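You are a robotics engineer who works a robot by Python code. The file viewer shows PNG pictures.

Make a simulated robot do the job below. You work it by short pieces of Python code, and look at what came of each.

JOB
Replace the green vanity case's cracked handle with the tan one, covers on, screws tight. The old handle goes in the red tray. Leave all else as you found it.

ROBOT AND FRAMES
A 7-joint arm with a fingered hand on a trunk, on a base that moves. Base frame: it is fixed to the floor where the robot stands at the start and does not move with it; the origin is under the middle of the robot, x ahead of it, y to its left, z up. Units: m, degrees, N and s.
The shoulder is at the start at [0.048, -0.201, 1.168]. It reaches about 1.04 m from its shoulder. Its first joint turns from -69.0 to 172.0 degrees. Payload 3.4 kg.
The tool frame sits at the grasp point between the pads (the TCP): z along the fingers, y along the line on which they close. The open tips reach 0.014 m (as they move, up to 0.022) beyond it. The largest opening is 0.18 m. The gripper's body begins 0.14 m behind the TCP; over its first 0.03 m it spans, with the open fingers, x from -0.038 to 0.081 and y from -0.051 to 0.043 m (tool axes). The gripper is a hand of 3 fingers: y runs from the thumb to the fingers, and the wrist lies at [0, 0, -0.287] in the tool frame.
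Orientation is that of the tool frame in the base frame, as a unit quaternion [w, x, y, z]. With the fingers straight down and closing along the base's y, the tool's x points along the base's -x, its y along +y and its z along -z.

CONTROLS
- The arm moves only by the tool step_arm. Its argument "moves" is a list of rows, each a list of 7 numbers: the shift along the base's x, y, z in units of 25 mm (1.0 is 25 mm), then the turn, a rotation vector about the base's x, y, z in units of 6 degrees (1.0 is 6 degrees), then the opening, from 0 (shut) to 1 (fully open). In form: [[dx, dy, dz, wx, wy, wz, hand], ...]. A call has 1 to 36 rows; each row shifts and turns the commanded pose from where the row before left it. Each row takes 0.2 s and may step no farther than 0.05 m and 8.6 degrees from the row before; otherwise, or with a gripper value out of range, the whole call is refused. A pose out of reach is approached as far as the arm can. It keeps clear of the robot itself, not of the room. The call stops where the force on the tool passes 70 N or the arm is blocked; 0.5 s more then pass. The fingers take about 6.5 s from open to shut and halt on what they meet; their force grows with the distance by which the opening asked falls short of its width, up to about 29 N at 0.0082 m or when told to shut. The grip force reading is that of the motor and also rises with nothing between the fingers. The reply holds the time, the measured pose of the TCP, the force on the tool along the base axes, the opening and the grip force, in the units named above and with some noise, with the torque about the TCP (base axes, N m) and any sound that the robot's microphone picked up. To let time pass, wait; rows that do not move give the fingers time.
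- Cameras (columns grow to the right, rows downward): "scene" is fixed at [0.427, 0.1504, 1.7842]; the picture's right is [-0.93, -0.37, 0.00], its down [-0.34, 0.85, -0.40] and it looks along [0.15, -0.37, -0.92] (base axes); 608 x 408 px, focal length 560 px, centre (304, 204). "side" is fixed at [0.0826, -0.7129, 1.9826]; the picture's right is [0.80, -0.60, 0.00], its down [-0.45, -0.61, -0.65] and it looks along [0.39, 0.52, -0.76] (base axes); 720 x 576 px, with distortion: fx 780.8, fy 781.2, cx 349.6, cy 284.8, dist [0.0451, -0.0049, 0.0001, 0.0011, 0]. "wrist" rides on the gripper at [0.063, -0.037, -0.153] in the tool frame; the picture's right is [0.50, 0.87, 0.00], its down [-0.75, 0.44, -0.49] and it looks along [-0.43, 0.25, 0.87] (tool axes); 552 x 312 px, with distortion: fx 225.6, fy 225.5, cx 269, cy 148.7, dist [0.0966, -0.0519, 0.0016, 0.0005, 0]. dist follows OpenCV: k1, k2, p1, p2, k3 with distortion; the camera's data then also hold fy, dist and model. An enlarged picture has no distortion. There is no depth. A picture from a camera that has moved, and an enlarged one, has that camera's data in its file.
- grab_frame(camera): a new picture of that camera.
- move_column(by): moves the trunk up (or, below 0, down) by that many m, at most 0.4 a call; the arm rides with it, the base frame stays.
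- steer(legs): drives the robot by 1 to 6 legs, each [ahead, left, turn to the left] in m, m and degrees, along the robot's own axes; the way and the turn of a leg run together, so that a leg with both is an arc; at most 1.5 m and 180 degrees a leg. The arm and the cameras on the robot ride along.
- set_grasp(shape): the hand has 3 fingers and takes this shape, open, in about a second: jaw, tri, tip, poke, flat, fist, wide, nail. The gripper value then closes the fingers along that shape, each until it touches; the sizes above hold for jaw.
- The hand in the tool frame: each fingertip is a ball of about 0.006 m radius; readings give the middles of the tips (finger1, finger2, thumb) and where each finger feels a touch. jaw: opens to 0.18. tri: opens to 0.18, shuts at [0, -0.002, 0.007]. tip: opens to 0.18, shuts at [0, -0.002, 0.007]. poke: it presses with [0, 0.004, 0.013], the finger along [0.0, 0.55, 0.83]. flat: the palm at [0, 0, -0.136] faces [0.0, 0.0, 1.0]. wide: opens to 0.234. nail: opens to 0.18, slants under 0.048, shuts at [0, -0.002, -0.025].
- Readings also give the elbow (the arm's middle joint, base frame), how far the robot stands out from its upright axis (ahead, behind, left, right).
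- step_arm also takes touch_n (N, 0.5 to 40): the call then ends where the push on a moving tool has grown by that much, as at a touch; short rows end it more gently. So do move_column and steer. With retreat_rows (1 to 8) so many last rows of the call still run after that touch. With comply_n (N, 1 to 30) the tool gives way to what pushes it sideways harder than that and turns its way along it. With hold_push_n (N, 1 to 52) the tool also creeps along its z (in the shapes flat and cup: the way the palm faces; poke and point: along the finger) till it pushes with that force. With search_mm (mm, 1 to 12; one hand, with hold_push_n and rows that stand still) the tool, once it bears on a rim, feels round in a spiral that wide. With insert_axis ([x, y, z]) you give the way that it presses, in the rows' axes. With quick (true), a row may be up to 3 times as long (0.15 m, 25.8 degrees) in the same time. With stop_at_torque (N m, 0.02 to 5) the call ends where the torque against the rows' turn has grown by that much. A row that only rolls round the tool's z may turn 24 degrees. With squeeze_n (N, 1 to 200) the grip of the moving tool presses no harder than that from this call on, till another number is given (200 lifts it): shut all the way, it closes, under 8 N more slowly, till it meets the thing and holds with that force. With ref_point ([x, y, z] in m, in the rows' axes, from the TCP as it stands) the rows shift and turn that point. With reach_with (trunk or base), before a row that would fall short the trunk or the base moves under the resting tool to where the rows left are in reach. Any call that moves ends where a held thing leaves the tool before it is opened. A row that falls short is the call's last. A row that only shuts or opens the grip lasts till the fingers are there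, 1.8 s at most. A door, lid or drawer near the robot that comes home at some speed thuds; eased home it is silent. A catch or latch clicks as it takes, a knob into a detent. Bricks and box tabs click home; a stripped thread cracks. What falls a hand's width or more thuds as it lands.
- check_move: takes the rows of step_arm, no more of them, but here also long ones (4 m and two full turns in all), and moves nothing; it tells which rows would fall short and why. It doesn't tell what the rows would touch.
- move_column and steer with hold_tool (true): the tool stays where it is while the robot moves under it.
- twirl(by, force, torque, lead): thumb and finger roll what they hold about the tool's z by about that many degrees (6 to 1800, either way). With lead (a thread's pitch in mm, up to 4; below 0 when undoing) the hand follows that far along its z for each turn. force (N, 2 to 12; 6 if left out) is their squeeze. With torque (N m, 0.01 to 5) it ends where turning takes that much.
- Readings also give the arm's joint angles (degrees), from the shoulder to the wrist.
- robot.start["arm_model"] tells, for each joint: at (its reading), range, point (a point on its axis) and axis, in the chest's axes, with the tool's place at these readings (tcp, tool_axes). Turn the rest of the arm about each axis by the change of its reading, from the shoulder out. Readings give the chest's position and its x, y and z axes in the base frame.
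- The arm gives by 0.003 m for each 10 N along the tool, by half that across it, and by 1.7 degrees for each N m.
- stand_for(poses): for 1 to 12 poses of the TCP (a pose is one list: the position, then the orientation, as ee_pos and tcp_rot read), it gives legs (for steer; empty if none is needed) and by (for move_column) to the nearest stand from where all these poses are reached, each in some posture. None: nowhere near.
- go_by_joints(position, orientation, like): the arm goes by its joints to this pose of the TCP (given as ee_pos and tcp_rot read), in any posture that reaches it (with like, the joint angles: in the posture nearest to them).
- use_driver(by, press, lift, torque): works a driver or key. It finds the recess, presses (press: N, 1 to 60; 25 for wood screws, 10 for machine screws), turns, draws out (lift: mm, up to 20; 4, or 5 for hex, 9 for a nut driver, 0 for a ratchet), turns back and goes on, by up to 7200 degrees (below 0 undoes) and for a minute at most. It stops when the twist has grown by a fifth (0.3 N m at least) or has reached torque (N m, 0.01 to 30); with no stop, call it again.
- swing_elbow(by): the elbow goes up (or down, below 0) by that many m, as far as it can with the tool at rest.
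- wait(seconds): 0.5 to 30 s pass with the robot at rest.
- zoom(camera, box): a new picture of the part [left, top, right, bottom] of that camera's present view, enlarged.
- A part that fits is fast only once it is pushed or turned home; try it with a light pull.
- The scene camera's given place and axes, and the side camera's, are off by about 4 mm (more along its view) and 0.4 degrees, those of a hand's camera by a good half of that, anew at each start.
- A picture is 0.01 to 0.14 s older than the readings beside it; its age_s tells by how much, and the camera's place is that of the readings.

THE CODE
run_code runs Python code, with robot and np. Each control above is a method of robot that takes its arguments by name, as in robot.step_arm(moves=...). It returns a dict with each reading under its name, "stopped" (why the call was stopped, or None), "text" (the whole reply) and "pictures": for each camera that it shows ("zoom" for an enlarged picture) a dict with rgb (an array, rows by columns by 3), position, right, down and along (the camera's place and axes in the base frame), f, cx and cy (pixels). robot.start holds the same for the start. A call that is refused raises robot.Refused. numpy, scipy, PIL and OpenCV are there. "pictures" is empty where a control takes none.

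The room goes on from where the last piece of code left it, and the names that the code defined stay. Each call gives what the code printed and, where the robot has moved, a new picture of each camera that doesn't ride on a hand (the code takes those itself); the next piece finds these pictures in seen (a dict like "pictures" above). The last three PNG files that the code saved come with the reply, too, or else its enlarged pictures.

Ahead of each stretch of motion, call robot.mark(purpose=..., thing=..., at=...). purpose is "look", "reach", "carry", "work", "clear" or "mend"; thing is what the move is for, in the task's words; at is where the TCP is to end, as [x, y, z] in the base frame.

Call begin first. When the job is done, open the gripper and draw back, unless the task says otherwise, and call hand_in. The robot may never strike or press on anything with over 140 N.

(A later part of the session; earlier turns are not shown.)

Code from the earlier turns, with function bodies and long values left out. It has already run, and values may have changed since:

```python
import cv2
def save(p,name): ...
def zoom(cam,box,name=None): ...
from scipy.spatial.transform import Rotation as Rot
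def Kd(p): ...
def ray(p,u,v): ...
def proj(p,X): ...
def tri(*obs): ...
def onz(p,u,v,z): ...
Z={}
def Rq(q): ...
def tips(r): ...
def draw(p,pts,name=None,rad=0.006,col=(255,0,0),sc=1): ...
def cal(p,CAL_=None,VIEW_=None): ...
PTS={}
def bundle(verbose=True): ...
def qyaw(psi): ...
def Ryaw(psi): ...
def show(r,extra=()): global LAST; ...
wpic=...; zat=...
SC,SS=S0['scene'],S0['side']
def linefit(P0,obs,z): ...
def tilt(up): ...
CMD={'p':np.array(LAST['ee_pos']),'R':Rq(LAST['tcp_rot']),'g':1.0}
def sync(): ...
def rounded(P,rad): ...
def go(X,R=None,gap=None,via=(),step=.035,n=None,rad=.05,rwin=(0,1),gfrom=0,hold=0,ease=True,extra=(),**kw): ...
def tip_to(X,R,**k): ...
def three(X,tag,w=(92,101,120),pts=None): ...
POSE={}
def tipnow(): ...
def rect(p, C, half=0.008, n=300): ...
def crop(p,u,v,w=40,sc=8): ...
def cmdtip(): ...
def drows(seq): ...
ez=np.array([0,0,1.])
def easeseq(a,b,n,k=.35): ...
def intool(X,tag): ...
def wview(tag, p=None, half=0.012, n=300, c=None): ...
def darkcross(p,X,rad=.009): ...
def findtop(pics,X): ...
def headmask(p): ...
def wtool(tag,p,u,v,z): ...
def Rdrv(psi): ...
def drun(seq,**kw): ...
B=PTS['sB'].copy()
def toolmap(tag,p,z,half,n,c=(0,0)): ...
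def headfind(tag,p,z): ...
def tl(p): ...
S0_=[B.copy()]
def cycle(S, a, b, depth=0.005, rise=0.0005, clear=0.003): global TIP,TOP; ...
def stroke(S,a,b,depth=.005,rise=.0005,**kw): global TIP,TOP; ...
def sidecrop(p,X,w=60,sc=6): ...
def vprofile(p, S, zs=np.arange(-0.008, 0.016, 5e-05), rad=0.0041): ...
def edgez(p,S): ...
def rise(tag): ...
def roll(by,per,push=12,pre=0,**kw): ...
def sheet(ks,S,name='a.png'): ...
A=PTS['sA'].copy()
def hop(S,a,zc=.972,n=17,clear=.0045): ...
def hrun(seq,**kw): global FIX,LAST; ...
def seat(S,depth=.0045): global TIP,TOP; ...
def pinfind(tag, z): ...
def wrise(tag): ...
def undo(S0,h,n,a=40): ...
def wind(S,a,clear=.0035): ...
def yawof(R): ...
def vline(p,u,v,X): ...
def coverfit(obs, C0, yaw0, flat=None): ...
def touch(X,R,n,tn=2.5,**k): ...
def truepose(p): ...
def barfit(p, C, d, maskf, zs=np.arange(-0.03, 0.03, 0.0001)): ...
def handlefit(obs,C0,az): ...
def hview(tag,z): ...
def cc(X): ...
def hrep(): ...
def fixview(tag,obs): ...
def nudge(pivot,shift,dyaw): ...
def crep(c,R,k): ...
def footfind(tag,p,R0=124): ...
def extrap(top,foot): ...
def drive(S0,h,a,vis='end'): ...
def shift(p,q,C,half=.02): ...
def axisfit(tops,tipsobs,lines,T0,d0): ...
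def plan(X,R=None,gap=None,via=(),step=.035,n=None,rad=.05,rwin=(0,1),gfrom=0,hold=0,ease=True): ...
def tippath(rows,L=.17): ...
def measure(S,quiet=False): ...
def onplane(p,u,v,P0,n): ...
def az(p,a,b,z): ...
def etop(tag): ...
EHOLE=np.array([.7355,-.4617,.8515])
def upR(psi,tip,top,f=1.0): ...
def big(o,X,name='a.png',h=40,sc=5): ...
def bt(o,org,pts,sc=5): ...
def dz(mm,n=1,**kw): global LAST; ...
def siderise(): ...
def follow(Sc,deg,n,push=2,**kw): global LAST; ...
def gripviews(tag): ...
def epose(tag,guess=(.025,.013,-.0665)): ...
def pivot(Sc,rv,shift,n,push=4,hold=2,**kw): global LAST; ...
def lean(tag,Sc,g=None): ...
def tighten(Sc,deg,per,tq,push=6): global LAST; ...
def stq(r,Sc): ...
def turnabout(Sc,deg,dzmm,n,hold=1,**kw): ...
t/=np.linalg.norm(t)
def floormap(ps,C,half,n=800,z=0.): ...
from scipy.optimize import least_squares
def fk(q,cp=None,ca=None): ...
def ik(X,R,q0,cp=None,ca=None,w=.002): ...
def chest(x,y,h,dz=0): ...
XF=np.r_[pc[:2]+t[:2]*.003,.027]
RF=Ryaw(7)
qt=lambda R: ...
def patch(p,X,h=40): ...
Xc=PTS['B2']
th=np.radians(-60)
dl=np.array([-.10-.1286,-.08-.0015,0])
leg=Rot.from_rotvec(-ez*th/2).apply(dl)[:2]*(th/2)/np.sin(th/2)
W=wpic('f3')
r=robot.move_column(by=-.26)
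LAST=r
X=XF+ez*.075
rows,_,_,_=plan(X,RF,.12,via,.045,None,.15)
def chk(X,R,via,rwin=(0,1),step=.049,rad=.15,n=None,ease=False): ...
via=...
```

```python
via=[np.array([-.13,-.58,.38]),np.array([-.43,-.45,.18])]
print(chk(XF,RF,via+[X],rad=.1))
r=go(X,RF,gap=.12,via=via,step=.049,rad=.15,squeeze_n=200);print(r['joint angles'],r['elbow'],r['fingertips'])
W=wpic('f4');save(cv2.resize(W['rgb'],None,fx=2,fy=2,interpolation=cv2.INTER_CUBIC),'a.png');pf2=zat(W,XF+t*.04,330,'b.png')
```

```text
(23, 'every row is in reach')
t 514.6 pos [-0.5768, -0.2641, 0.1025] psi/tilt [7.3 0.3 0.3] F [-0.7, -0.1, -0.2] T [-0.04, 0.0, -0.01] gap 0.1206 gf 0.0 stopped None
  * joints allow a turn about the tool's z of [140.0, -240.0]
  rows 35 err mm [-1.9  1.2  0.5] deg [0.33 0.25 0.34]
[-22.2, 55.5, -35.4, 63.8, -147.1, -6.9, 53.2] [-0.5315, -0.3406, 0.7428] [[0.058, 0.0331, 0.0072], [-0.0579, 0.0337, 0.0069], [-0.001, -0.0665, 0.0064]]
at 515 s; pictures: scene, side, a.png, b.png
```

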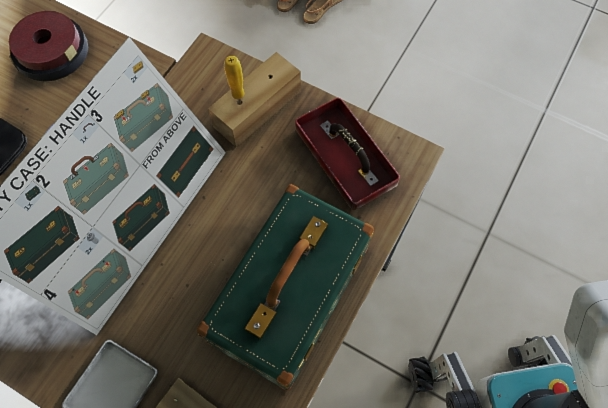

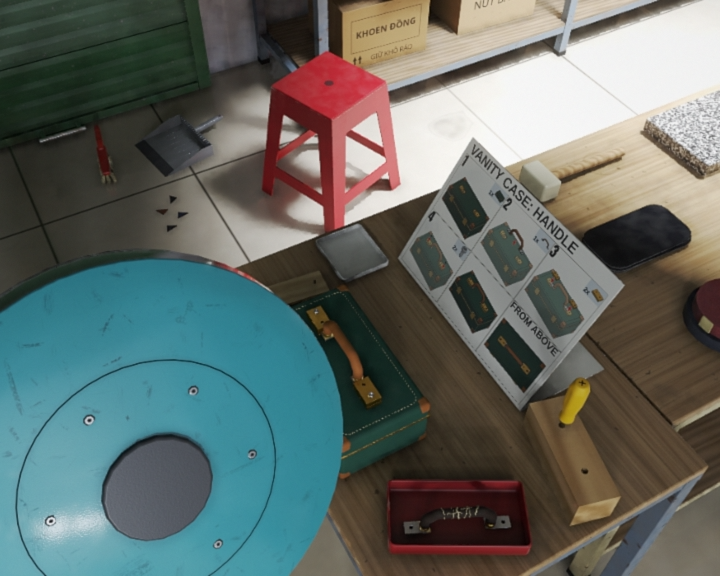

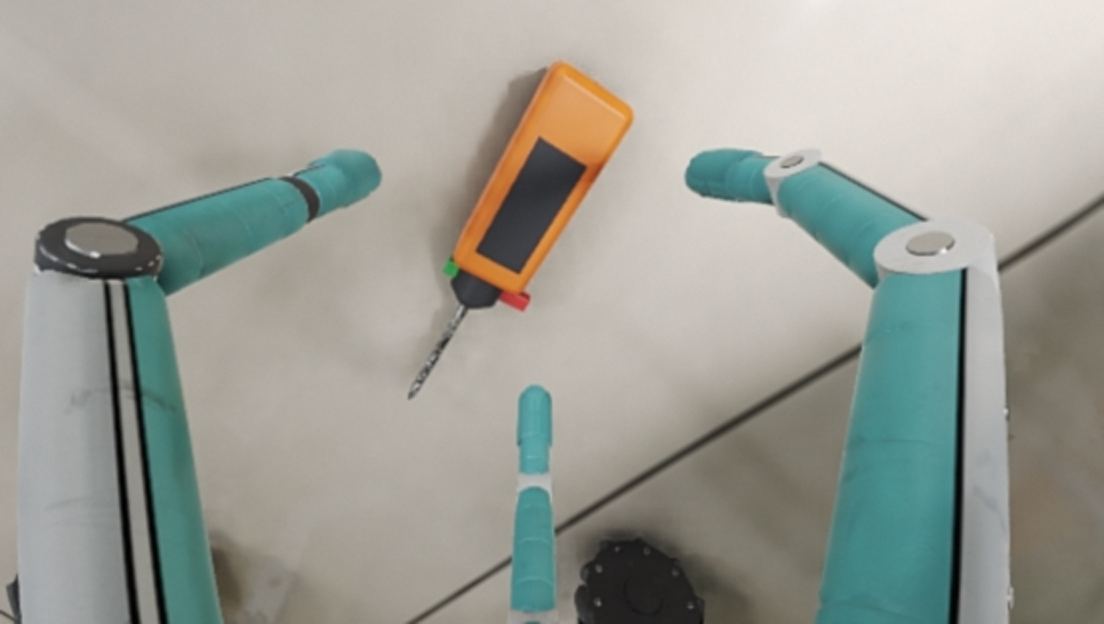

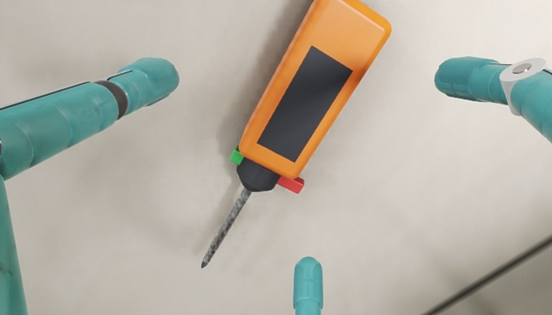

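```python
c=cal(pf2)
pan=np.array([onz(c,*q,.04) for q in [(258,143),(312,45.5),(352,70),(295,162)]]);tipF=onz(c,201.5,268,.02)
pc=pan.mean(0);t=(pan[0]+pan[3]-pan[1]-pan[2]);t/=np.linalg.norm(t);t2=tipF-pc;t2[2]=0
print(pan,pc,tipF,np.degrees(np.arctan2(t[1],t[0])),np.degrees(np.arctan2(t2[1],t2[0])),np.linalg.norm(t2),np.linalg.norm(pan[0]-pan[1]),np.linalg.norm(pan[0]-pan[3]))
t=t2/np.linalg.norm(t2);nn=np.cross(ez,t)
print('body end',(onz(c,268,166,.037)-pc)@t,'rear',(onz(cal(W),299,42,.037)-pc)@t,'red',(onz(c,301,187,.02)-pc)@np.c_[t,nn],'green',(onz(c,233,155,.02)-pc)@np.c_[t,nn])
save(rect(W,np.r_[pc[:2]+t[:2]*.04,.04],.13,780),'a.png')
```

```text
[[-0.5427 -0.2761  0.04  ]
 [-0.6067 -0.2844  0.04  ]
 [-0.6098 -0.2592  0.04  ]
 [-0.5458 -0.2509  0.04  ]] [-0.5762 -0.2676  0.04  ] [-0.417  -0.2491  0.02  ] 7.392857128587363 6.651895383030399 0.1602799897407666 0.06462642397696812 0.02538709179925997
body end 0.04459209879499276 rear -0.06285401707873604 red [0.056  0.0308] green [ 0.0576 -0.0206]
at 515 s; pictures: a.png
```

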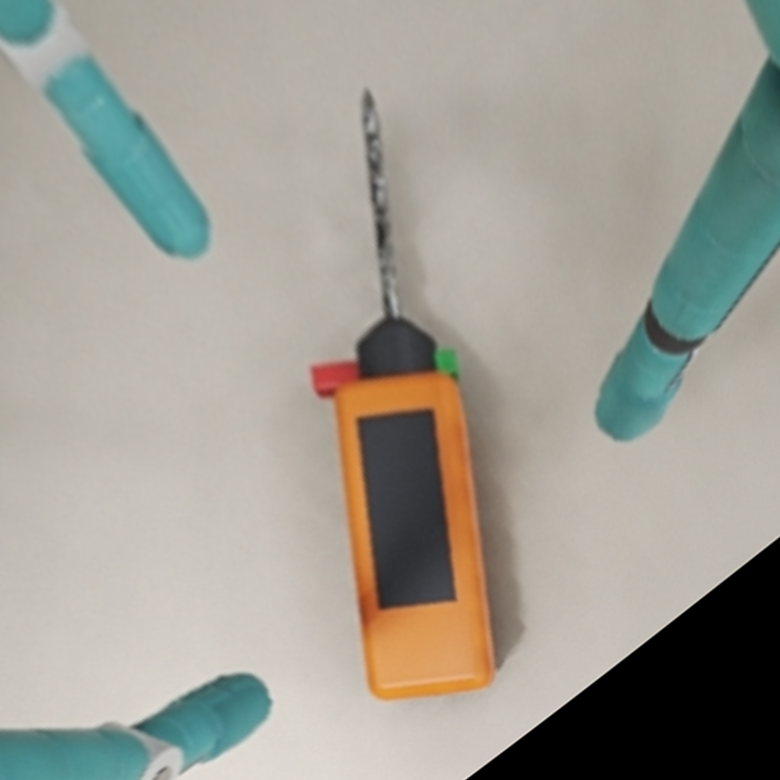

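```python
RF=Ryaw(6.8);XF=np.r_[(pc-t*.006+nn*.0085)[:2],.0255]
robot.mark(purpose='mend',thing='dropped electric screwdriver',at=[float(x) for x in XF])
r=go(XF+np.array([.001,-.0007,0]),RF,gap=.09,n=7);print(r['joint angles'])
W=wpic('f5');pf3=zat(W,XF+t*.02,330);draw(cal(pf3),list(pan),'b.png',rad=.001)
r=go(CMD['p'],RF,gap=0,n=1,hold=5,extra=('touch','fingertips'))
W=wpic('f6');save(cv2.resize(W['rgb'],None,fx=2,fy=2,interpolation=cv2.INTER_CUBIC),'a.png');pf4=zat(W,XF+t*.02,330);draw(cal(pf4),list(pan),'c.png',rad=.001);
```

```text
t 516.5 pos [-0.5835, -0.2617, 0.027] psi/tilt [6.8 0.1 0.3] F [0.8, -0.1, 0.0] T [0.0, 0.02, -0.01] gap 0.0889 gf 0.0 stopped None
  * joints allow a turn about the tool's z of [110.0, -240.0]
  rows 7 err mm [-1.3 -1.1  1.5] deg [ 0.34  0.13 -0.03]
[3.5, 46.0, -69.8, 35.5, -139.9, -19.5, 61.3]
t 521.8 pos [-0.5833, -0.2614, 0.027] psi/tilt [6.9 0.  0.3] F [0.6, 0.5, 0.4] T [0.06, 0.01, 0.04] gap 0.0443 gf 28.7 stopped None
  touch [[0.0022, 0.008, 0.0064], [-0.0099, 0.0077, 0.0057], [-0.0005, -0.0336, 0.0062]]
  fingertips [[0.0024, 0.0126, 0.0027], [-0.0103, 0.0103, 0.0036], [-0.0003, -0.0362, 0.0062]]
  * mean force [-0.42, 0.49, 0.0]
  * joints allow a turn about the tool's z of [110.0, -240.0]
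  rows 6 err mm [-1.1 -0.8  1.5] deg [0.34 0.02 0.08]
at 522 s; pictures: scene, side, b.png, a.png, c.png
```

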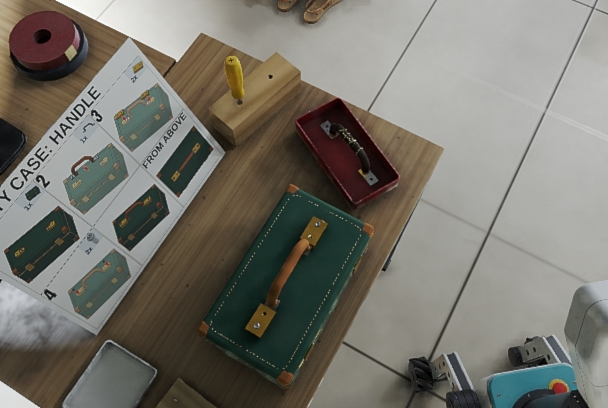

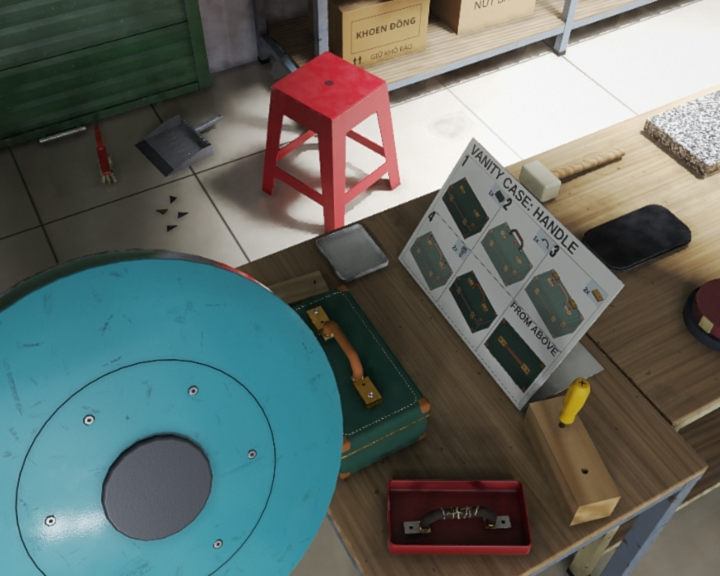

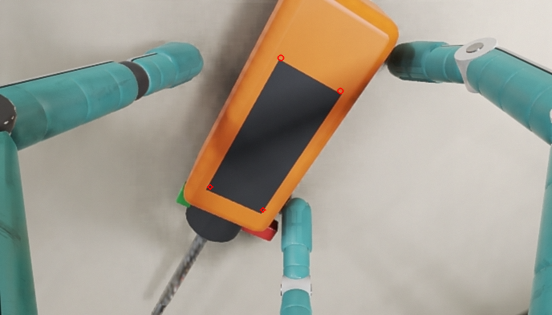

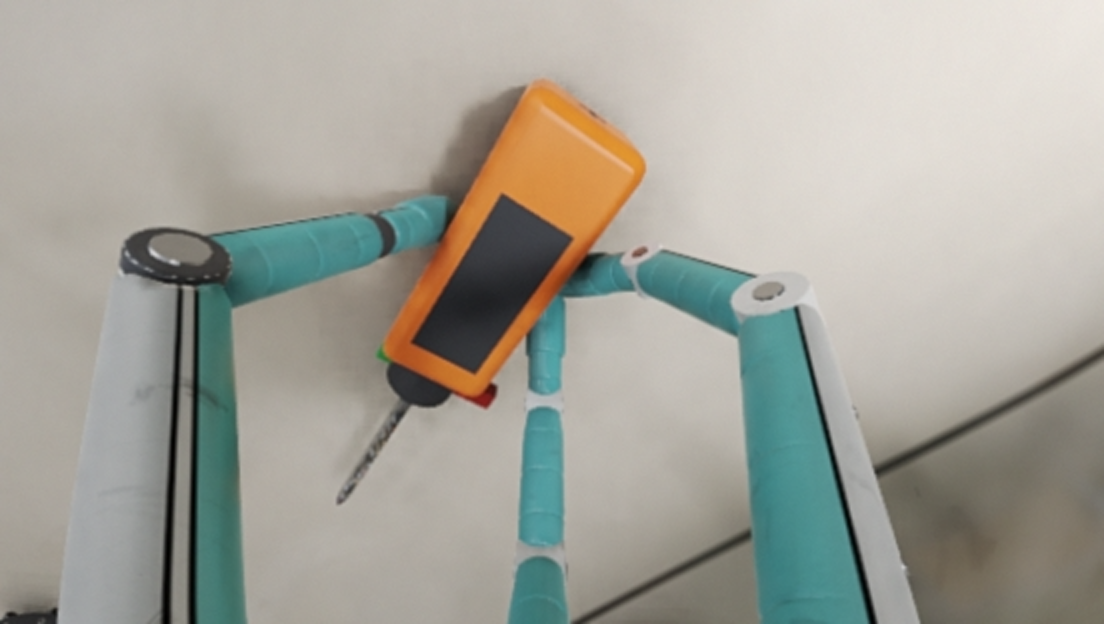

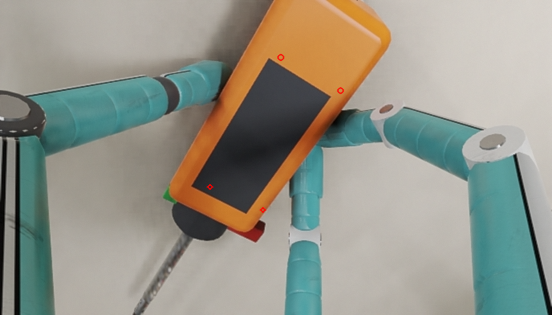

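```python
def panel(tag,name=None):
    W=wpic(tag);POSE[tag]=truepose(W);P_,R_=POSE[tag];p=zat(W,P_+R_.apply([-.03,-.012,.0]),400);Z[tag]=[p]
    if name: save(p,name)
    return p
p0=panel('f7','b.png')
robot.mark(purpose='mend',thing='dropped electric screwdriver',at=[-.13,-.58,.6])
r=go(CMD['p']+ez*.025,RF,n=4,hold=2,extra=('touch','fingertips'))
p1=panel('f8','a.png')
```

```text
t 523.1 pos [-0.583, -0.2607, 0.051] psi/tilt [6.8 0.3 0.4] F [-0.2, -0.7, -2.7] T [0.01, 0.06, 0.03] gap 0.0443 gf 29.3 stopped None
  touch [[0.0019, 0.008, 0.0064], [-0.011, 0.0064, 0.0061], [-0.0003, -0.0339, 0.0061]]
  fingertips [[0.0016, 0.0103, 0.0026], [-0.0103, 0.0103, 0.0036], [0.0001, -0.0369, 0.0065]]
  * mean force [0.41, 0.14, -3.13]
  * joints allow a turn about the tool's z of [120.0, -240.0]
  rows 6 err mm [-0.8 -0.1  0.5] deg [ 0.44  0.26 -0.03]
at 523 s; pictures: scene, side, b.png, a.png
```

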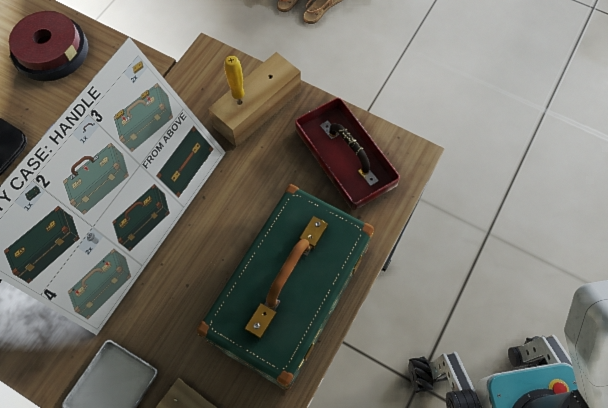

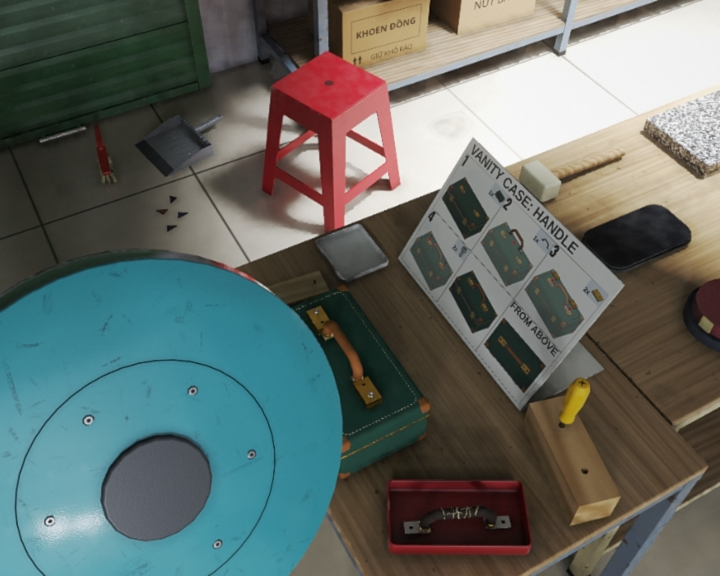

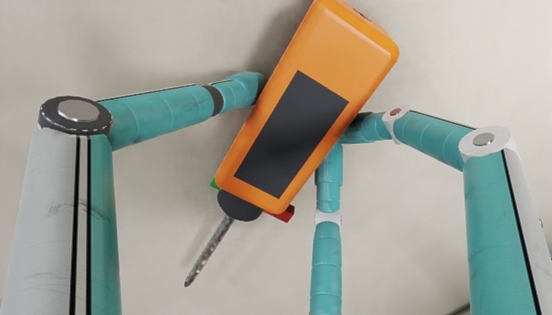

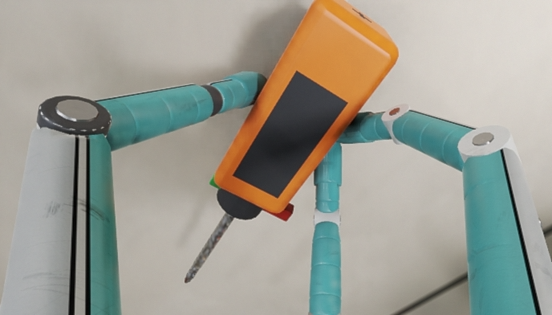

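```python
MP=np.array([[.0323,-.0127,.02],[-.0323,-.0127,.02],[-.0323,.0127,.02],[.0323,.0127,.02],[.1603,0,0]])
DP=[np.array([-.006,-.013,.007]),Rot.from_matrix(np.array([[-1,0,0],[0,1,0],[0,0,-1.]]))]
def tcam(p):
    P_,R_=truepose(p);q=dict(cal(p,VIEW_={}));q['position']=R_.inv().apply(q['position']-P_)
    for k in ('right','down','along'): q[k]=R_.inv().apply(q[k])
    return q
def corners(p,guess):
    g=p['rgb'].astype(float);o_=np.clip((g[...,0]-g[...,2])/(g[...,0]+10),0,1)
    m=((o_<.3)&(g.max(2)<150)).astype(np.uint8);n,lab=cv2.connectedComponents(m);u,v=np.round(guess.mean(0)).astype(int)
    cn=max(cv2.findContours(cv2.resize((lab==lab[v,u]).astype(np.float32),None,fx=4,fy=4,interpolation=cv2.INTER_LINEAR).__gt__(.5).astype(np.uint8),cv2.RETR_EXTERNAL,cv2.CHAIN_APPROX_NONE)[0],key=len)
    q=cv2.approxPolyDP(cv2.convexHull(cn),40,True)[:,0].astype(float);assert len(q)==4,q
    cn=(cn[:,0]+.5)/4-.5;q=(q+.5)/4-.5;gg=guess-guess.mean(0)+q.mean(0);q=q[[np.linalg.norm(q-x,axis=1).argmin() for x in gg]];L=[]
    for i in range(4):
        a,b=q[i],q[(i+1)%4];d=(b-a)/np.linalg.norm(b-a);s=(cn-a)@d/np.linalg.norm(b-a);e=(cn-a)@[d[1],-d[0]];k=cn[(s>.1)&(s<.9)&(abs(e)<3)]
        mu=k.mean(0);nv=np.linalg.svd(k-mu,full_matrices=False)[2][1];L.append(np.r_[nv,-nv@mu])
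    return np.array([(lambda h:h[:2]/h[2])(np.cross(L[i-1],L[i])) for i in range(4)])
def dshots(tag):
    W=wpic(tag);POSE[tag]=truepose(W);P_,R_=POSE[tag];f=lambda x:P_+R_.apply(DP[0]+DP[1].apply(x))
    Z[tag]=[zat(W,f([0,0,.02]),220),zat(W,f([.145,0,0]),92)];return Z[tag]
def dpose(tag,tipuv=None,tipw=None):
    p,q=Z[tag][:2];cp_,cq=tcam(p),tcam(q);uv=corners(p,proj(cp_,DP[0]+DP[1].apply(MP[:4])))
    def f(x):
        X=DP[0]+x[:3]+(Rot.from_rotvec(x[3:])*DP[1]).apply(MP);e=[(proj(cp_,X[:4])-uv).ravel()]
        if tipuv is not None: e.append((proj(cq,X[4])[0]-tipuv)*.5)
        if tipw is not None: e.append((X[4]-intool(tipw,tag))*2000)
        return np.concatenate(e)
    s=least_squares(f,np.zeros(6));DP[0]=DP[0]+s.x[:3];DP[1]=Rot.from_rotvec(s.x[3:])*DP[1]
    tip=DP[0]+DP[1].apply(MP[4]);print('  ',tag,'centre',(DP[0]*1e3).round(1),'rot',np.degrees((DP[1]*Rot.from_rotvec([0,np.pi,0])).as_rotvec()).round(1),'tip',(tip*1e3).round(1),'res',np.abs(s.fun).max().round(2));return tip
o=dshots('f9');tip=dpose('f9');draw(tcam(o[1]),[tip],'a.png',rad=.0007);draw(tcam(o[0]),list(DP[0]+DP[1].apply(MP[:4])),'b.png',rad=.0007)
def Rside(al):
    z=np.array([np.cos(np.radians(al)),np.sin(np.radians(al)),0]);return Rot.from_matrix(np.c_[ez,np.cross(z,ez),z])
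for st in [(-.13,.03,0),(-.1,0,-15),(-.15,.08,-10)]:
    cp,ca=chest(*st)
    for nm,Xt,al in [('A',A,-10),('A',A,5),('A',A,30),('B',B,0),('blk',EHOLE-ez*.064,-15),('blk',EHOLE+ez*.02,-15)]:
        R_=Rside(al);q,e=ik(Xt-R_.apply(tip),R_,[30,30,-30,100,0,0,-30],cp,ca);print(st,nm,al,q.round(),round(e,2),fk(q,cp,ca)[2][3].round(2))
```

```text
f9 centre [ -6.8 -13.2   2.3] rot [-2.1  2.5  2.4] tip [-166.8  -19.9    9.3] res 0.12
(-0.13, 0.03, 0) A -10 [ 23.  -5. -27. 131. 140.  68. -67.] 0.0 [ 0.07 -0.13  0.82]
(-0.13, 0.03, 0) A 5 [ 13. -23. -23. 124. -30. -48.  92.] 0.0 [ 0.   -0.01  0.83]
(-0.13, 0.03, 0) A 30 [ 22. -15.  -5. 131.  22. -65.  67.] 0.0 [ 0.06 -0.07  0.82]
(-0.13, 0.03, 0) B 0 [ 18. -23.   4. 140.  -1. -61.  67.] 0.0 [ 0.03 -0.02  0.83]
(-0.13, 0.03, 0) blk -15 [ 43.  -4.  35.  85.  21. -32.  49.] 0.0 [ 0.18 -0.16  0.88]
(-0.13, 0.03, 0) blk -15 [ 50.  -5.  35.  89.  12. -41.  54.] 0.0 [ 0.21 -0.15  0.91]
(-0.1, 0, -15) A -10 [ 15. -23. -49. 106. -64. -55. 129.] 0.0 [ 0.02 -0.06  0.83]
(-0.1, 0, -15) A 5 [ 12. -23. -43. 117. -36. -47. 103.] 0.0 [ 0.   -0.06  0.83]
(-0.1, 0, -15) A 30 [ 18. -23. -23. 125.  18. -62.  66.] 0.0 [ 0.04 -0.08  0.84]
(-0.1, 0, -15) B 0 [ 11. -23. -19. 134.  -9. -56.  76.] 0.0 [ 0.   -0.07  0.83]
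(-0.1, 0, -15) blk -15 [ 44. -18.  25.  82.  17. -30.  46.] 0.0 [ 0.17 -0.17  0.9 ]
(-0.1, 0, -15) blk -15 [ 50. -21.  25.  86.   7. -37.  53.] 0.0 [ 0.2  -0.16  0.93]
(-0.15, 0.08, -10) A -10 [ 18. -23. -32. 109. -53. -48. 117.] 0.0 [-0.    0.02  0.84]
(-0.15, 0.08, -10) A 5 [ 18. -23. -24. 119. -19. -48.  87.] 0.0 [-0.    0.01  0.84]
(-0.15, 0.08, -10) A 30 [ 27. -11. -10. 122.  30. -62.  68.] 0.0 [ 0.05 -0.08  0.83]
(-0.15, 0.08, -10) B 0 [ 23. -23.   3. 131.   6. -61.  64.] 0.0 [ 0.03 -0.01  0.84]
(-0.15, 0.08, -10) blk -15 [ 51.  -2.  26.  66.  27. -25.  44.] 0.0 [ 0.16 -0.18  0.92]
(-0.15, 0.08, -10) blk -15 [ 57.  -5.  28.  71.  16. -33.  52.] 0.0 [ 0.18 -0.16  0.95]
at 523 s; pictures: a.png, b.png
```

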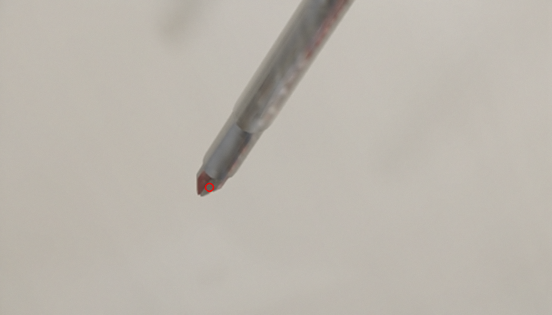

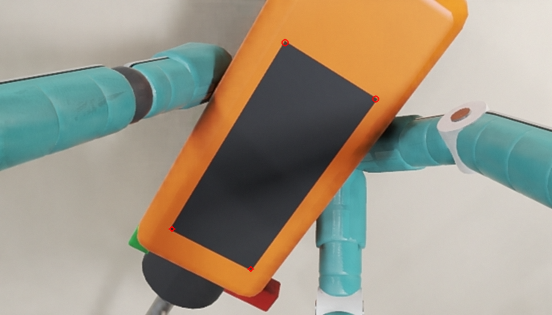

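```python
tip=dpose('f9',np.array([202,195.]))
bx,by_,bh=LAST['robot x, y, heading'];ST=np.array([-.13,.03,0.])
Xw=A+ez*.08-Rside(5).apply(tip);Rb=Rot.from_rotvec(ez*np.radians(bh))
XC=np.array([bx,by_,0])+Rb.apply(Xw-ST)-ez*.26;RC=Rb*Rside(5);print(Xw,XC,np.degrees((RC*RF.inv()).magnitude()))
for via,rw in [([(-.56,-.3,.15),(-.4,-.48,.22),(-.05,-.68,.45)],(.15,1)),([(-.56,-.3,.15),(-.4,-.48,.22),(-.05,-.68,.45)],(.3,1)),([(-.56,-.3,.15),(-.25,-.6,.33)],(.1,.9)),([(-.56,-.3,.15),(-.3,-.65,.4)],(.1,1))]:
    print(via,rw,chk(XC,RC,[np.array(v) for v in via],rw,n=36))
```

```text
f9 centre [ -7.4 -13.2   3. ] rot [-1.9  1.7  2.6] tip [-167.4  -20.4    7.9] res 0.54
[ 0.5478 -0.0042  1.1586] [ 0.2193 -0.6828  0.8986] 137.80616228898847
[(-0.56, -0.3, 0.15), (-0.4, -0.48, 0.22), (-0.05, -0.68, 0.45)] (0.15, 1) (36, 'would fall short: row 30, 31, 32, 33, 34, 35, 36 (row 30: joint 4, 7 at its end (1 is at the shoulder); short by 0.025 m and 3.0 degrees; another posture of the arm reaches the last pose; with reach_with the robot looks for a plac')
[(-0.56, -0.3, 0.15), (-0.4, -0.48, 0.22), (-0.05, -0.68, 0.45)] (0.3, 1) (36, 'would fall short: row 34 (row 34: joint 1, 4 at its end (1 is at the shoulder); short by 0.025 m and 4.0 degrees; another posture of the arm reaches the last pose; with reach_with the robot looks for a place from which the rows ar')
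[(-0.56, -0.3, 0.15), (-0.25, -0.6, 0.33)] (0.1, 0.9) (36, 'would fall short: row 26, 27, 28, 29, 30, 31, 32, 33, 34, 35, 36 (row 26: joint 4, 7 at its end (1 is at the shoulder); short by 0.026 m and 3.0 degrees; another posture of the arm reaches the last pose; with reach_with the robot ')
[(-0.56, -0.3, 0.15), (-0.3, -0.65, 0.4)] (0.1, 1) (36, 'would fall short: row 20, 21, 22, 23, 24, 25, 26, 27, 28, 29, 30, 31, 32, 33, 34, 35, 36 (row 20: joint 1, 4 at its end (1 is at the shoulder); short by 0.025 m and 2.0 degrees; another posture of the arm reaches the last pose; wi')
at 523 s; pictures: scene, side
```

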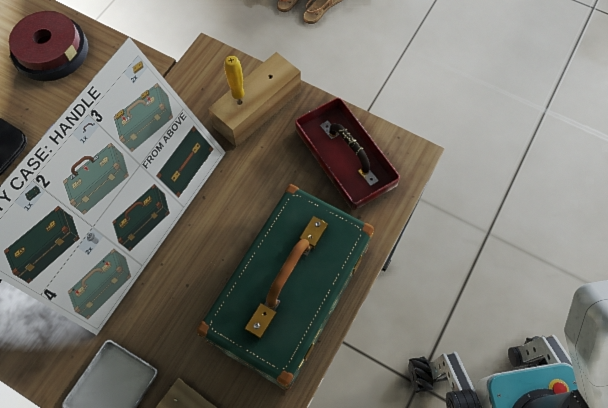

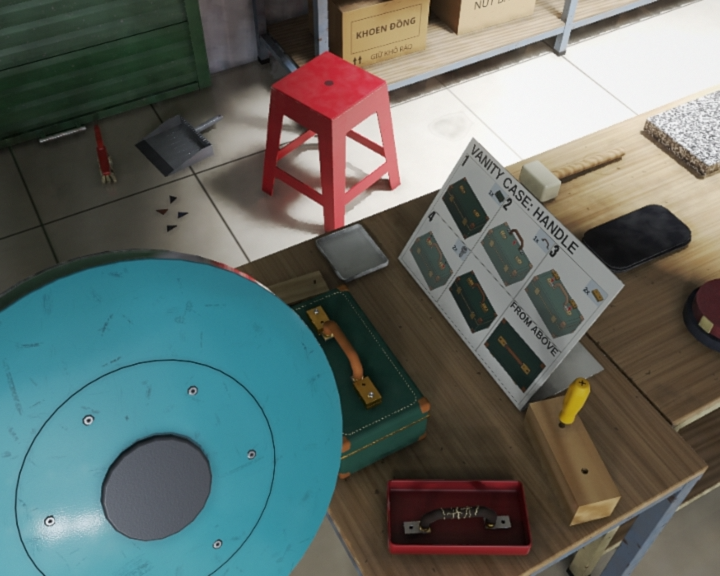

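```python
q0=np.array(LAST['joint angles'])
sols=[]
for s in ([30,10,-30,125,40,-60,50],[50,40,-60,125,70,-50,0],[70,60,-70,125,90,-50,0],[30,10,-30,125,-140,60,-120],[50,40,-60,125,-100,50,-150],[70,60,-70,125,-70,50,160],[110,50,-110,125,-40,50,160]):
    q,e=ik(XC,RC,s);print(q.round(),round(e,2),fk(q)[2][3].round(2));sols.append(q)
```

```text
[ 42. -23. -39. 143. -40. -72.  91.] 0.0 [ 0.01 -0.32  0.57]
[ 42. -23. -39. 143. -40. -72.  91.] 0.0 [ 0.01 -0.32  0.57]
[ 82.  19. -44. 144. 164. 102. -48.] 4.97 [-0.11 -0.64  0.68]
[  35.  -23.    2.  144. -164.   57. -122.] 6.37 [-0.02 -0.3   0.55]
[ 170.   17. -120.  144. -149.   98.   42.] 0.37 [-0.12 -0.6   1.17]
[ 64.  11. -54. 144. -35. -92. 129.] 0.0 [-0.11 -0.55  0.59]
[ 64.  11. -54. 144. -35. -92. 129.] 0.01 [-0.11 -0.55  0.59]
at 523 s; pictures: none, as the robot has not moved
```

```python
ST=np.array([-.19,-.04,0.]);UP=.34
XC=np.array([bx,by_,0])+Rb.apply(Xw-ST)-ez*UP;print(XC)
for s in ([30,10,-30,115,40,-60,50],[50,40,-60,115,70,-50,0],[50,20,-50,115,-10,-60,100],[30,10,-30,125,-140,60,-120],[50,40,-60,125,-100,50,-150],[70,40,-80,115,-30,-70,160]):
    q,e=ik(XC,RC,s);print(q.round(),round(e,2),fk(q)[2][3].round(2))
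for via,rw in [([(-.56,-.3,.15),(-.4,-.48,.22),(-.05,-.68,.4)],(.15,1)),([(-.56,-.3,.15),(-.4,-.48,.22),(-.05,-.68,.4)],(.3,1)),([(-.56,-.3,.15),(-.4,-.48,.2),(-.02,-.62,.3)],(.35,1)),([(-.56,-.3,.15),(-.25,-.6,.28)],(.3,1))]:
    print(via,rw,chk(XC,RC,[np.array(v) for v in via],rw,n=36))
```

```text
[ 0.3101 -0.6988  0.8186]
[ 33. -23. -37. 125. -47. -50. 104.] 0.0 [-0.02 -0.28  0.56]
[ 33. -23. -37. 125. -47. -50. 104.] 0.0 [-0.02 -0.28  0.56]
[ 47.  -3. -47. 125. -47. -65. 126.] 0.0 [-0.08 -0.41  0.54]
[  27.  -23.   -6.  132. -164.   38. -126.] 5.83 [-0.05 -0.26  0.55]
[  27.  -23.   -6.  132. -164.   38. -126.] 5.83 [-0.05 -0.26  0.55]
[ 77.  21. -74. 127. -36. -88. 159.] 0.0 [-0.13 -0.62  0.65]
[(-0.56, -0.3, 0.15), (-0.4, -0.48, 0.22), (-0.05, -0.68, 0.4)] (0.15, 1) (36, 'every row is in reach')
[(-0.56, -0.3, 0.15), (-0.4, -0.48, 0.22), (-0.05, -0.68, 0.4)] (0.3, 1) (36, 'every row is in reach')
[(-0.56, -0.3, 0.15), (-0.4, -0.48, 0.2), (-0.02, -0.62, 0.3)] (0.35, 1) (36, 'every row is in reach')
[(-0.56, -0.3, 0.15), (-0.25, -0.6, 0.28)] (0.3, 1) (36, 'every row is in reach')
at 523 s; pictures: scene, side
```

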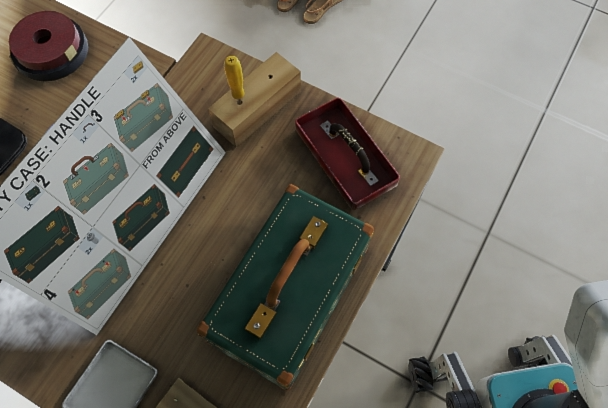

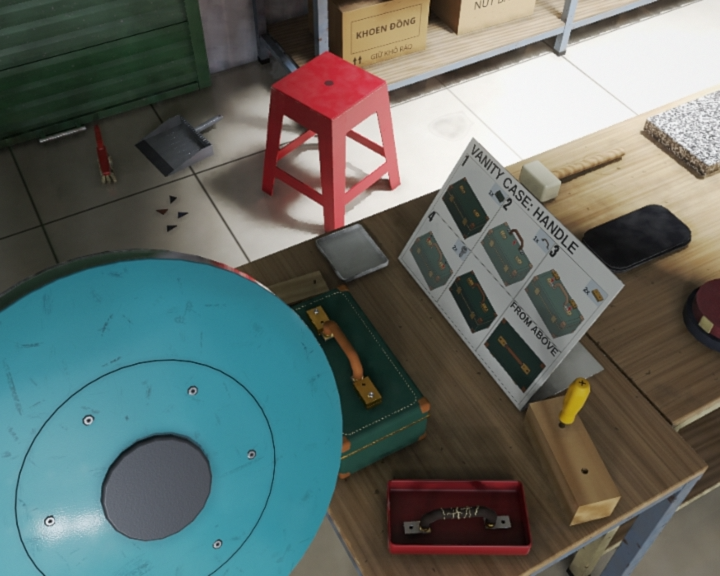

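```python
print('table corner',onz(cal(SC),443,148,.783))
via=[np.array(v) for v in [(-.57,-.29,.17),(-.42,-.52,.25),(-.05,-.72,.42)]];rw=(.18,1)
rows,_,_,_=plan(XC,RC,None,via,.0495,36,.15,rw,0,0,False)
p,R_=CMD['p'].copy(),CMD['R'];T_=[]
for w_ in rows:
    p=p+np.array(w_[:3])*.025;R_=Rot.from_rotvec(np.radians(np.array(w_[3:6])*6))*R_;T_.append(np.r_[p,p+R_.apply(tip)])
T_=np.array(T_);print(len(rows),T_[::3].round(2),np.linalg.norm(T_[:,3:5]-[.37,-.47],axis=1).min());print(robot.check_move(moves=rows)['text'][:200])
```

```text
table corner [ 0.3625 -0.4749  0.783 ]
36 [[-0.58 -0.27  0.09 -0.41 -0.27  0.08]
 [-0.54 -0.33  0.17 -0.38 -0.33  0.17]
 [-0.49 -0.42  0.21 -0.32 -0.41  0.2 ]
 [-0.42 -0.5   0.25 -0.25 -0.47  0.22]
 [-0.33 -0.57  0.29 -0.18 -0.52  0.25]
 [-0.24 -0.62  0.33 -0.1  -0.55  0.27]
 [-0.15 -0.67  0.38 -0.02 -0.6   0.29]
 [-0.06 -0.7   0.43  0.05 -0.63  0.33]
 [ 0.03 -0.71  0.51  0.12 -0.65  0.38]
 [ 0.11 -0.71  0.59  0.17 -0.65  0.45]
 [ 0.18 -0.71  0.68  0.23 -0.66  0.52]
 [ 0.26 -0.7   0.76  0.29 -0.68  0.6 ]] 0.22477847103926407
every row is in reach
fingertips at the last pose, as now bent (base frame): [[0.302, -0.708, 0.821], [0.303, -0.709, 0.809], [0.343, -0.682, 0.819]]
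at 523 s; pictures: scene, side
```

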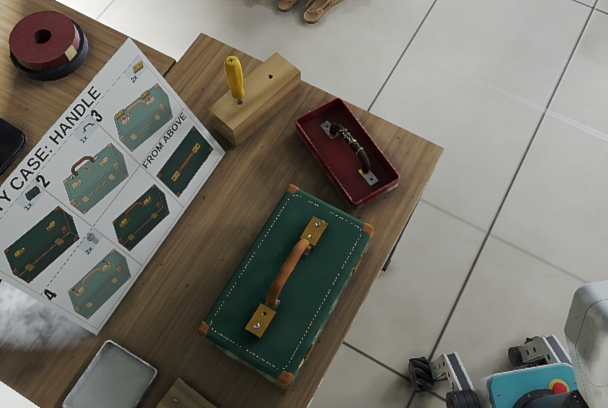

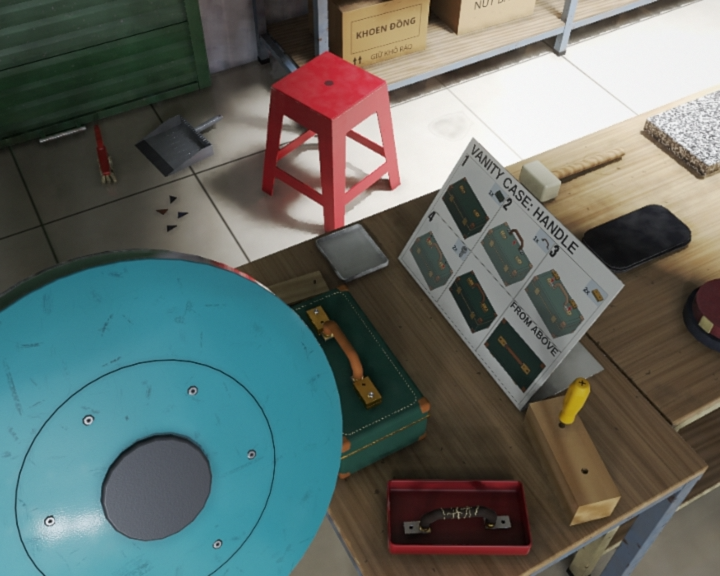

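```python
robot.mark(purpose='mend',thing='dropped electric screwdriver back to the case',at=[float(x) for x in Xw])
r=go(XC,RC,via=via,step=.0495,n=36,rad=.15,rwin=rw,ease=False,extra=('fingertips',));print(r['joint angles'],r['elbow'],r['trunk travel left (down, up)'])
o=dshots('f10');tip=dpose('f10');draw(tcam(o[1]),[tip],'a.png',rad=.0007);save(o[0],'b.png')
```

```text
t 531.6 pos [0.3124, -0.6992, 0.8166] psi/tilt [ 90.  -35.3 -90.3] F [-0.4, 0.3, -3.0] T [-0.05, 0.05, -0.02] gap 0.0444 gf 28.5 stopped None
  fingertips [[0.0016, 0.0103, 0.0026], [-0.0113, 0.0107, 0.0044], [0.0001, -0.0369, 0.0065]]
  * touch [[0.0016, 0.0075, 0.0065], [-0.011, 0.007, 0.0059], [-0.0005, -0.0335, 0.0056]]
  * joints allow a turn about the tool's z of [360.0, -50.0]
  rows 36 err mm [ 2.3 -0.4 -2. ] deg [-0.29 -0.03 -0.25]
[107.8, 25.5, -104.3, 129.1, -21.4, -102.1, -172.8] [-0.1209, -0.7031, 0.8104] [-0.019, 0.524]
   f10 centre [ -7.4 -13.4   3. ] rot [-1.4  3.   2.6] tip [-167.3  -20.6   11.5] res 0.21
at 532 s; pictures: scene, side, a.png, b.png
```

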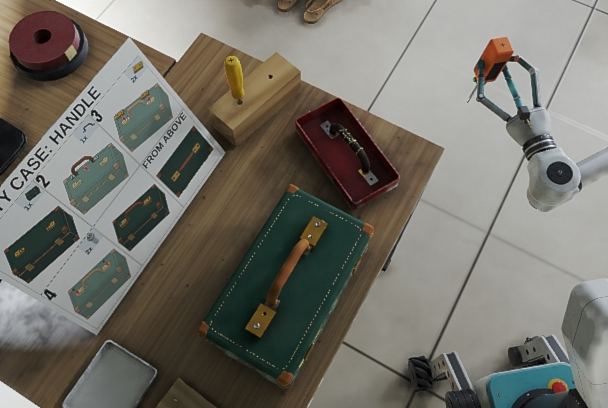

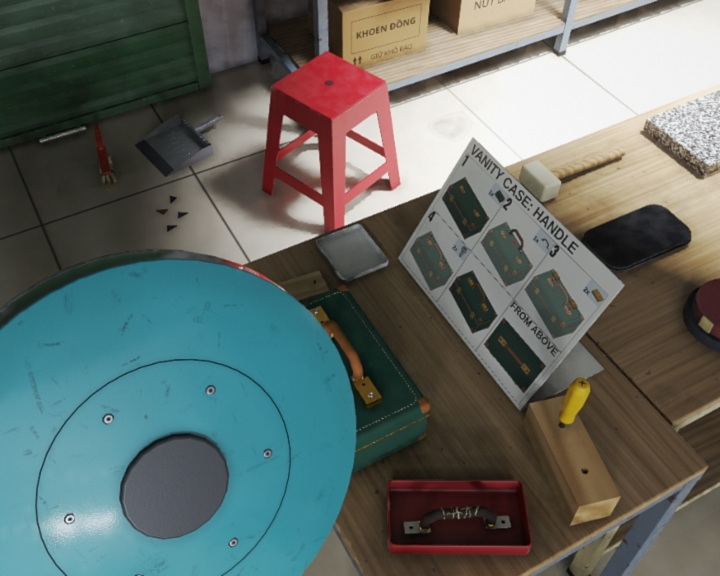

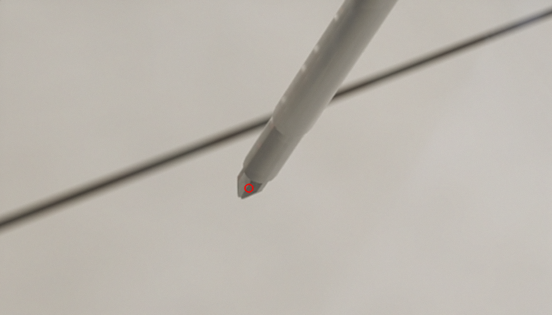

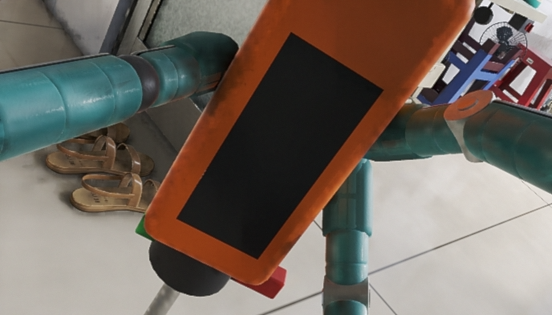

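```python
r=robot.move_column(by=UP);LAST=r;print(r['ee_pos'],r['joint angles'],r['stopped'],r['fingertips']);assert r['stopped'] is None and r['ee_pos'][2]>1.15
bx,by_,bh=r['robot x, y, heading'];th=np.radians(-bh)
leg=Rot.from_rotvec(-ez*(np.radians(bh)+th/2)).apply([ST[0]-bx,ST[1]-by_,0])[:2]*(th/2)/np.sin(th/2);print(leg)
r=robot.steer(legs=[[float(leg[0]),float(leg[1]),float(-bh)]]);LAST=r;print(r['text']);sync()
o=dshots('f11');tip=dpose('f11');TIP=tip
o=three(tipnow(),'f11b',pts=[tipnow(),A])
```

```text
[0.3098, -0.6996, 1.1583] [83.1, 25.9, -104.0, 107.2, -16.0, -79.8, -165.7] None [[0.0016, 0.0103, 0.0026], [-0.0113, 0.0107, 0.0044], [0.0001, -0.0369, 0.0065]]
[-0.1068 -0.0104]
time_s: 539.4
ee_pos: [0.5498, -0.0033, 1.1586]
tcp_rot: [-0.03, 0.706, 0.032, 0.707]
contact_force: [0.0, 0.5, -2.2]
torque: [-0.07, 0.0, -0.05]
finger_gap: 0.0444
gripper_force: 28.4
shape: jaw
fingertips: [[0.0016, 0.0103, 0.0026], [-0.0113, 0.0107, 0.0044], [0.0001, -0.0369, 0.0065]]
touch: [[0.0021, 0.0079, 0.006], [-0.0104, 0.0065, 0.0057], [0.0001, -0.0344, 0.0066]]
joint angles: [83.1, 25.9, -103.9, 107.4, -16.0, -79.8, -165.7]
elbow: [0.1956, -0.3766, 1.1923]
trunk travel left (down, up): [-0.36, 0.183]
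robot x, y, heading: [-0.1906, -0.04, 0.5]
stands out: [0.754, 0.279, 0.267, 0.415]
chest position: [-0.1755, -0.0425, 1.2521]
chest axes: [[0.9994, 0.0067, -0.035], [-0.0067, 1.0, 0.0027], [0.035, -0.0025, 0.9994]]
   f11 centre [ -7.3 -13.3   2.8] rot [-1.7  2.8  2.6] tip [-167.2  -20.4   10.9] res 0.25
at 539 s; pictures: scene, side, a.png, b.png, c.png
```

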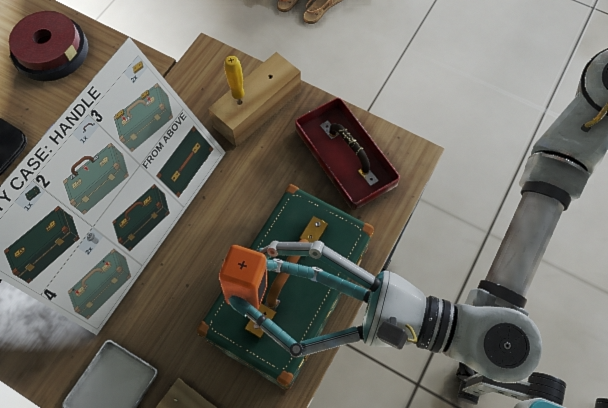

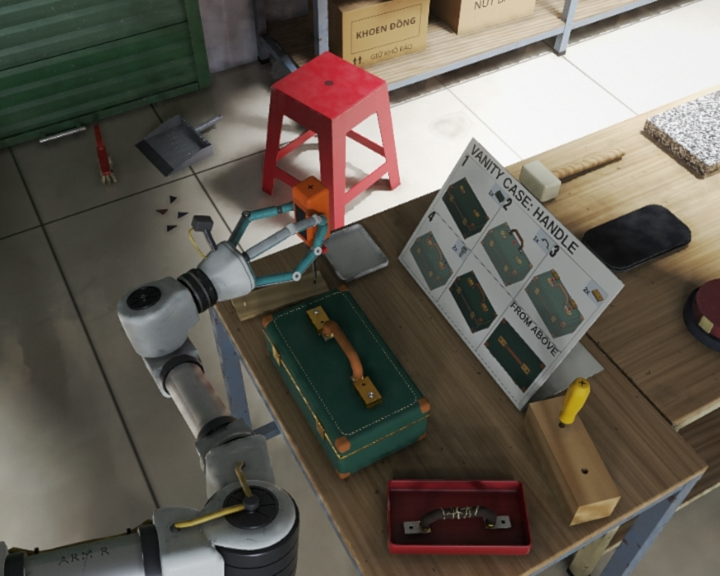

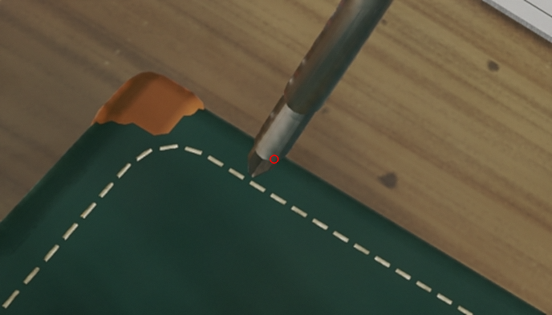

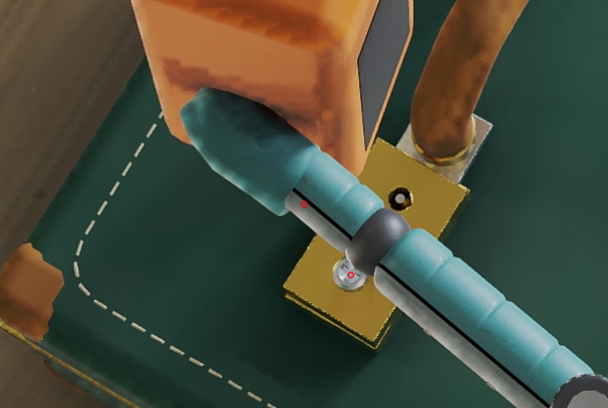

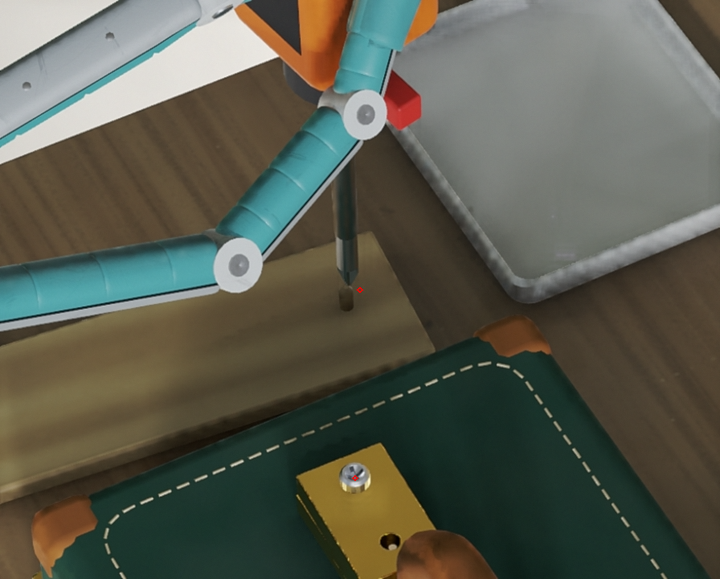

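```python
tt=tri((cal(o[0]),251,175),(cal(o[2]),347,285));POSE['f11b']=truepose(o[0]);print(tt,intool(tt[0],'f11b'))
P_,R_=POSE['f11b'];topg=P_+R_.apply(DP[0]+DP[1].apply([-.061,0,0]))
p1=zat(SC,topg,101,'a.png');p2=zat(SS,topg,120,'b.png')
u1=darkcross(p1,topg,.008);u2=darkcross(p2,topg,.008);print(u1,u2)
S0_[0]=A;E0=edgez(Z['sC'],A);h,p=siderise();print('rise',h);save(p,'c.png')
if u1 is not None and u2 is not None:
    T4=tri((cal(p1),*u1),(cal(p2),*u2));print(T4,intool(T4[0],'f11b'),np.linalg.norm(T4[0]-tt[0]))
```

```text
(array([0.5558, 0.0199, 0.9918]), array([0.0012, 0.0012])) [-0.1659 -0.0215  0.0092]
[289.5518 190.142 ] [367.3278 276.5036]
rise 0.0019709359570553526
(array([0.5493, 0.0084, 1.2145]), array([0.0003, 0.0003])) [ 0.0568 -0.0099  0.0021] 0.22312784021603022
at 539 s; pictures: a.png, b.png, c.png
```

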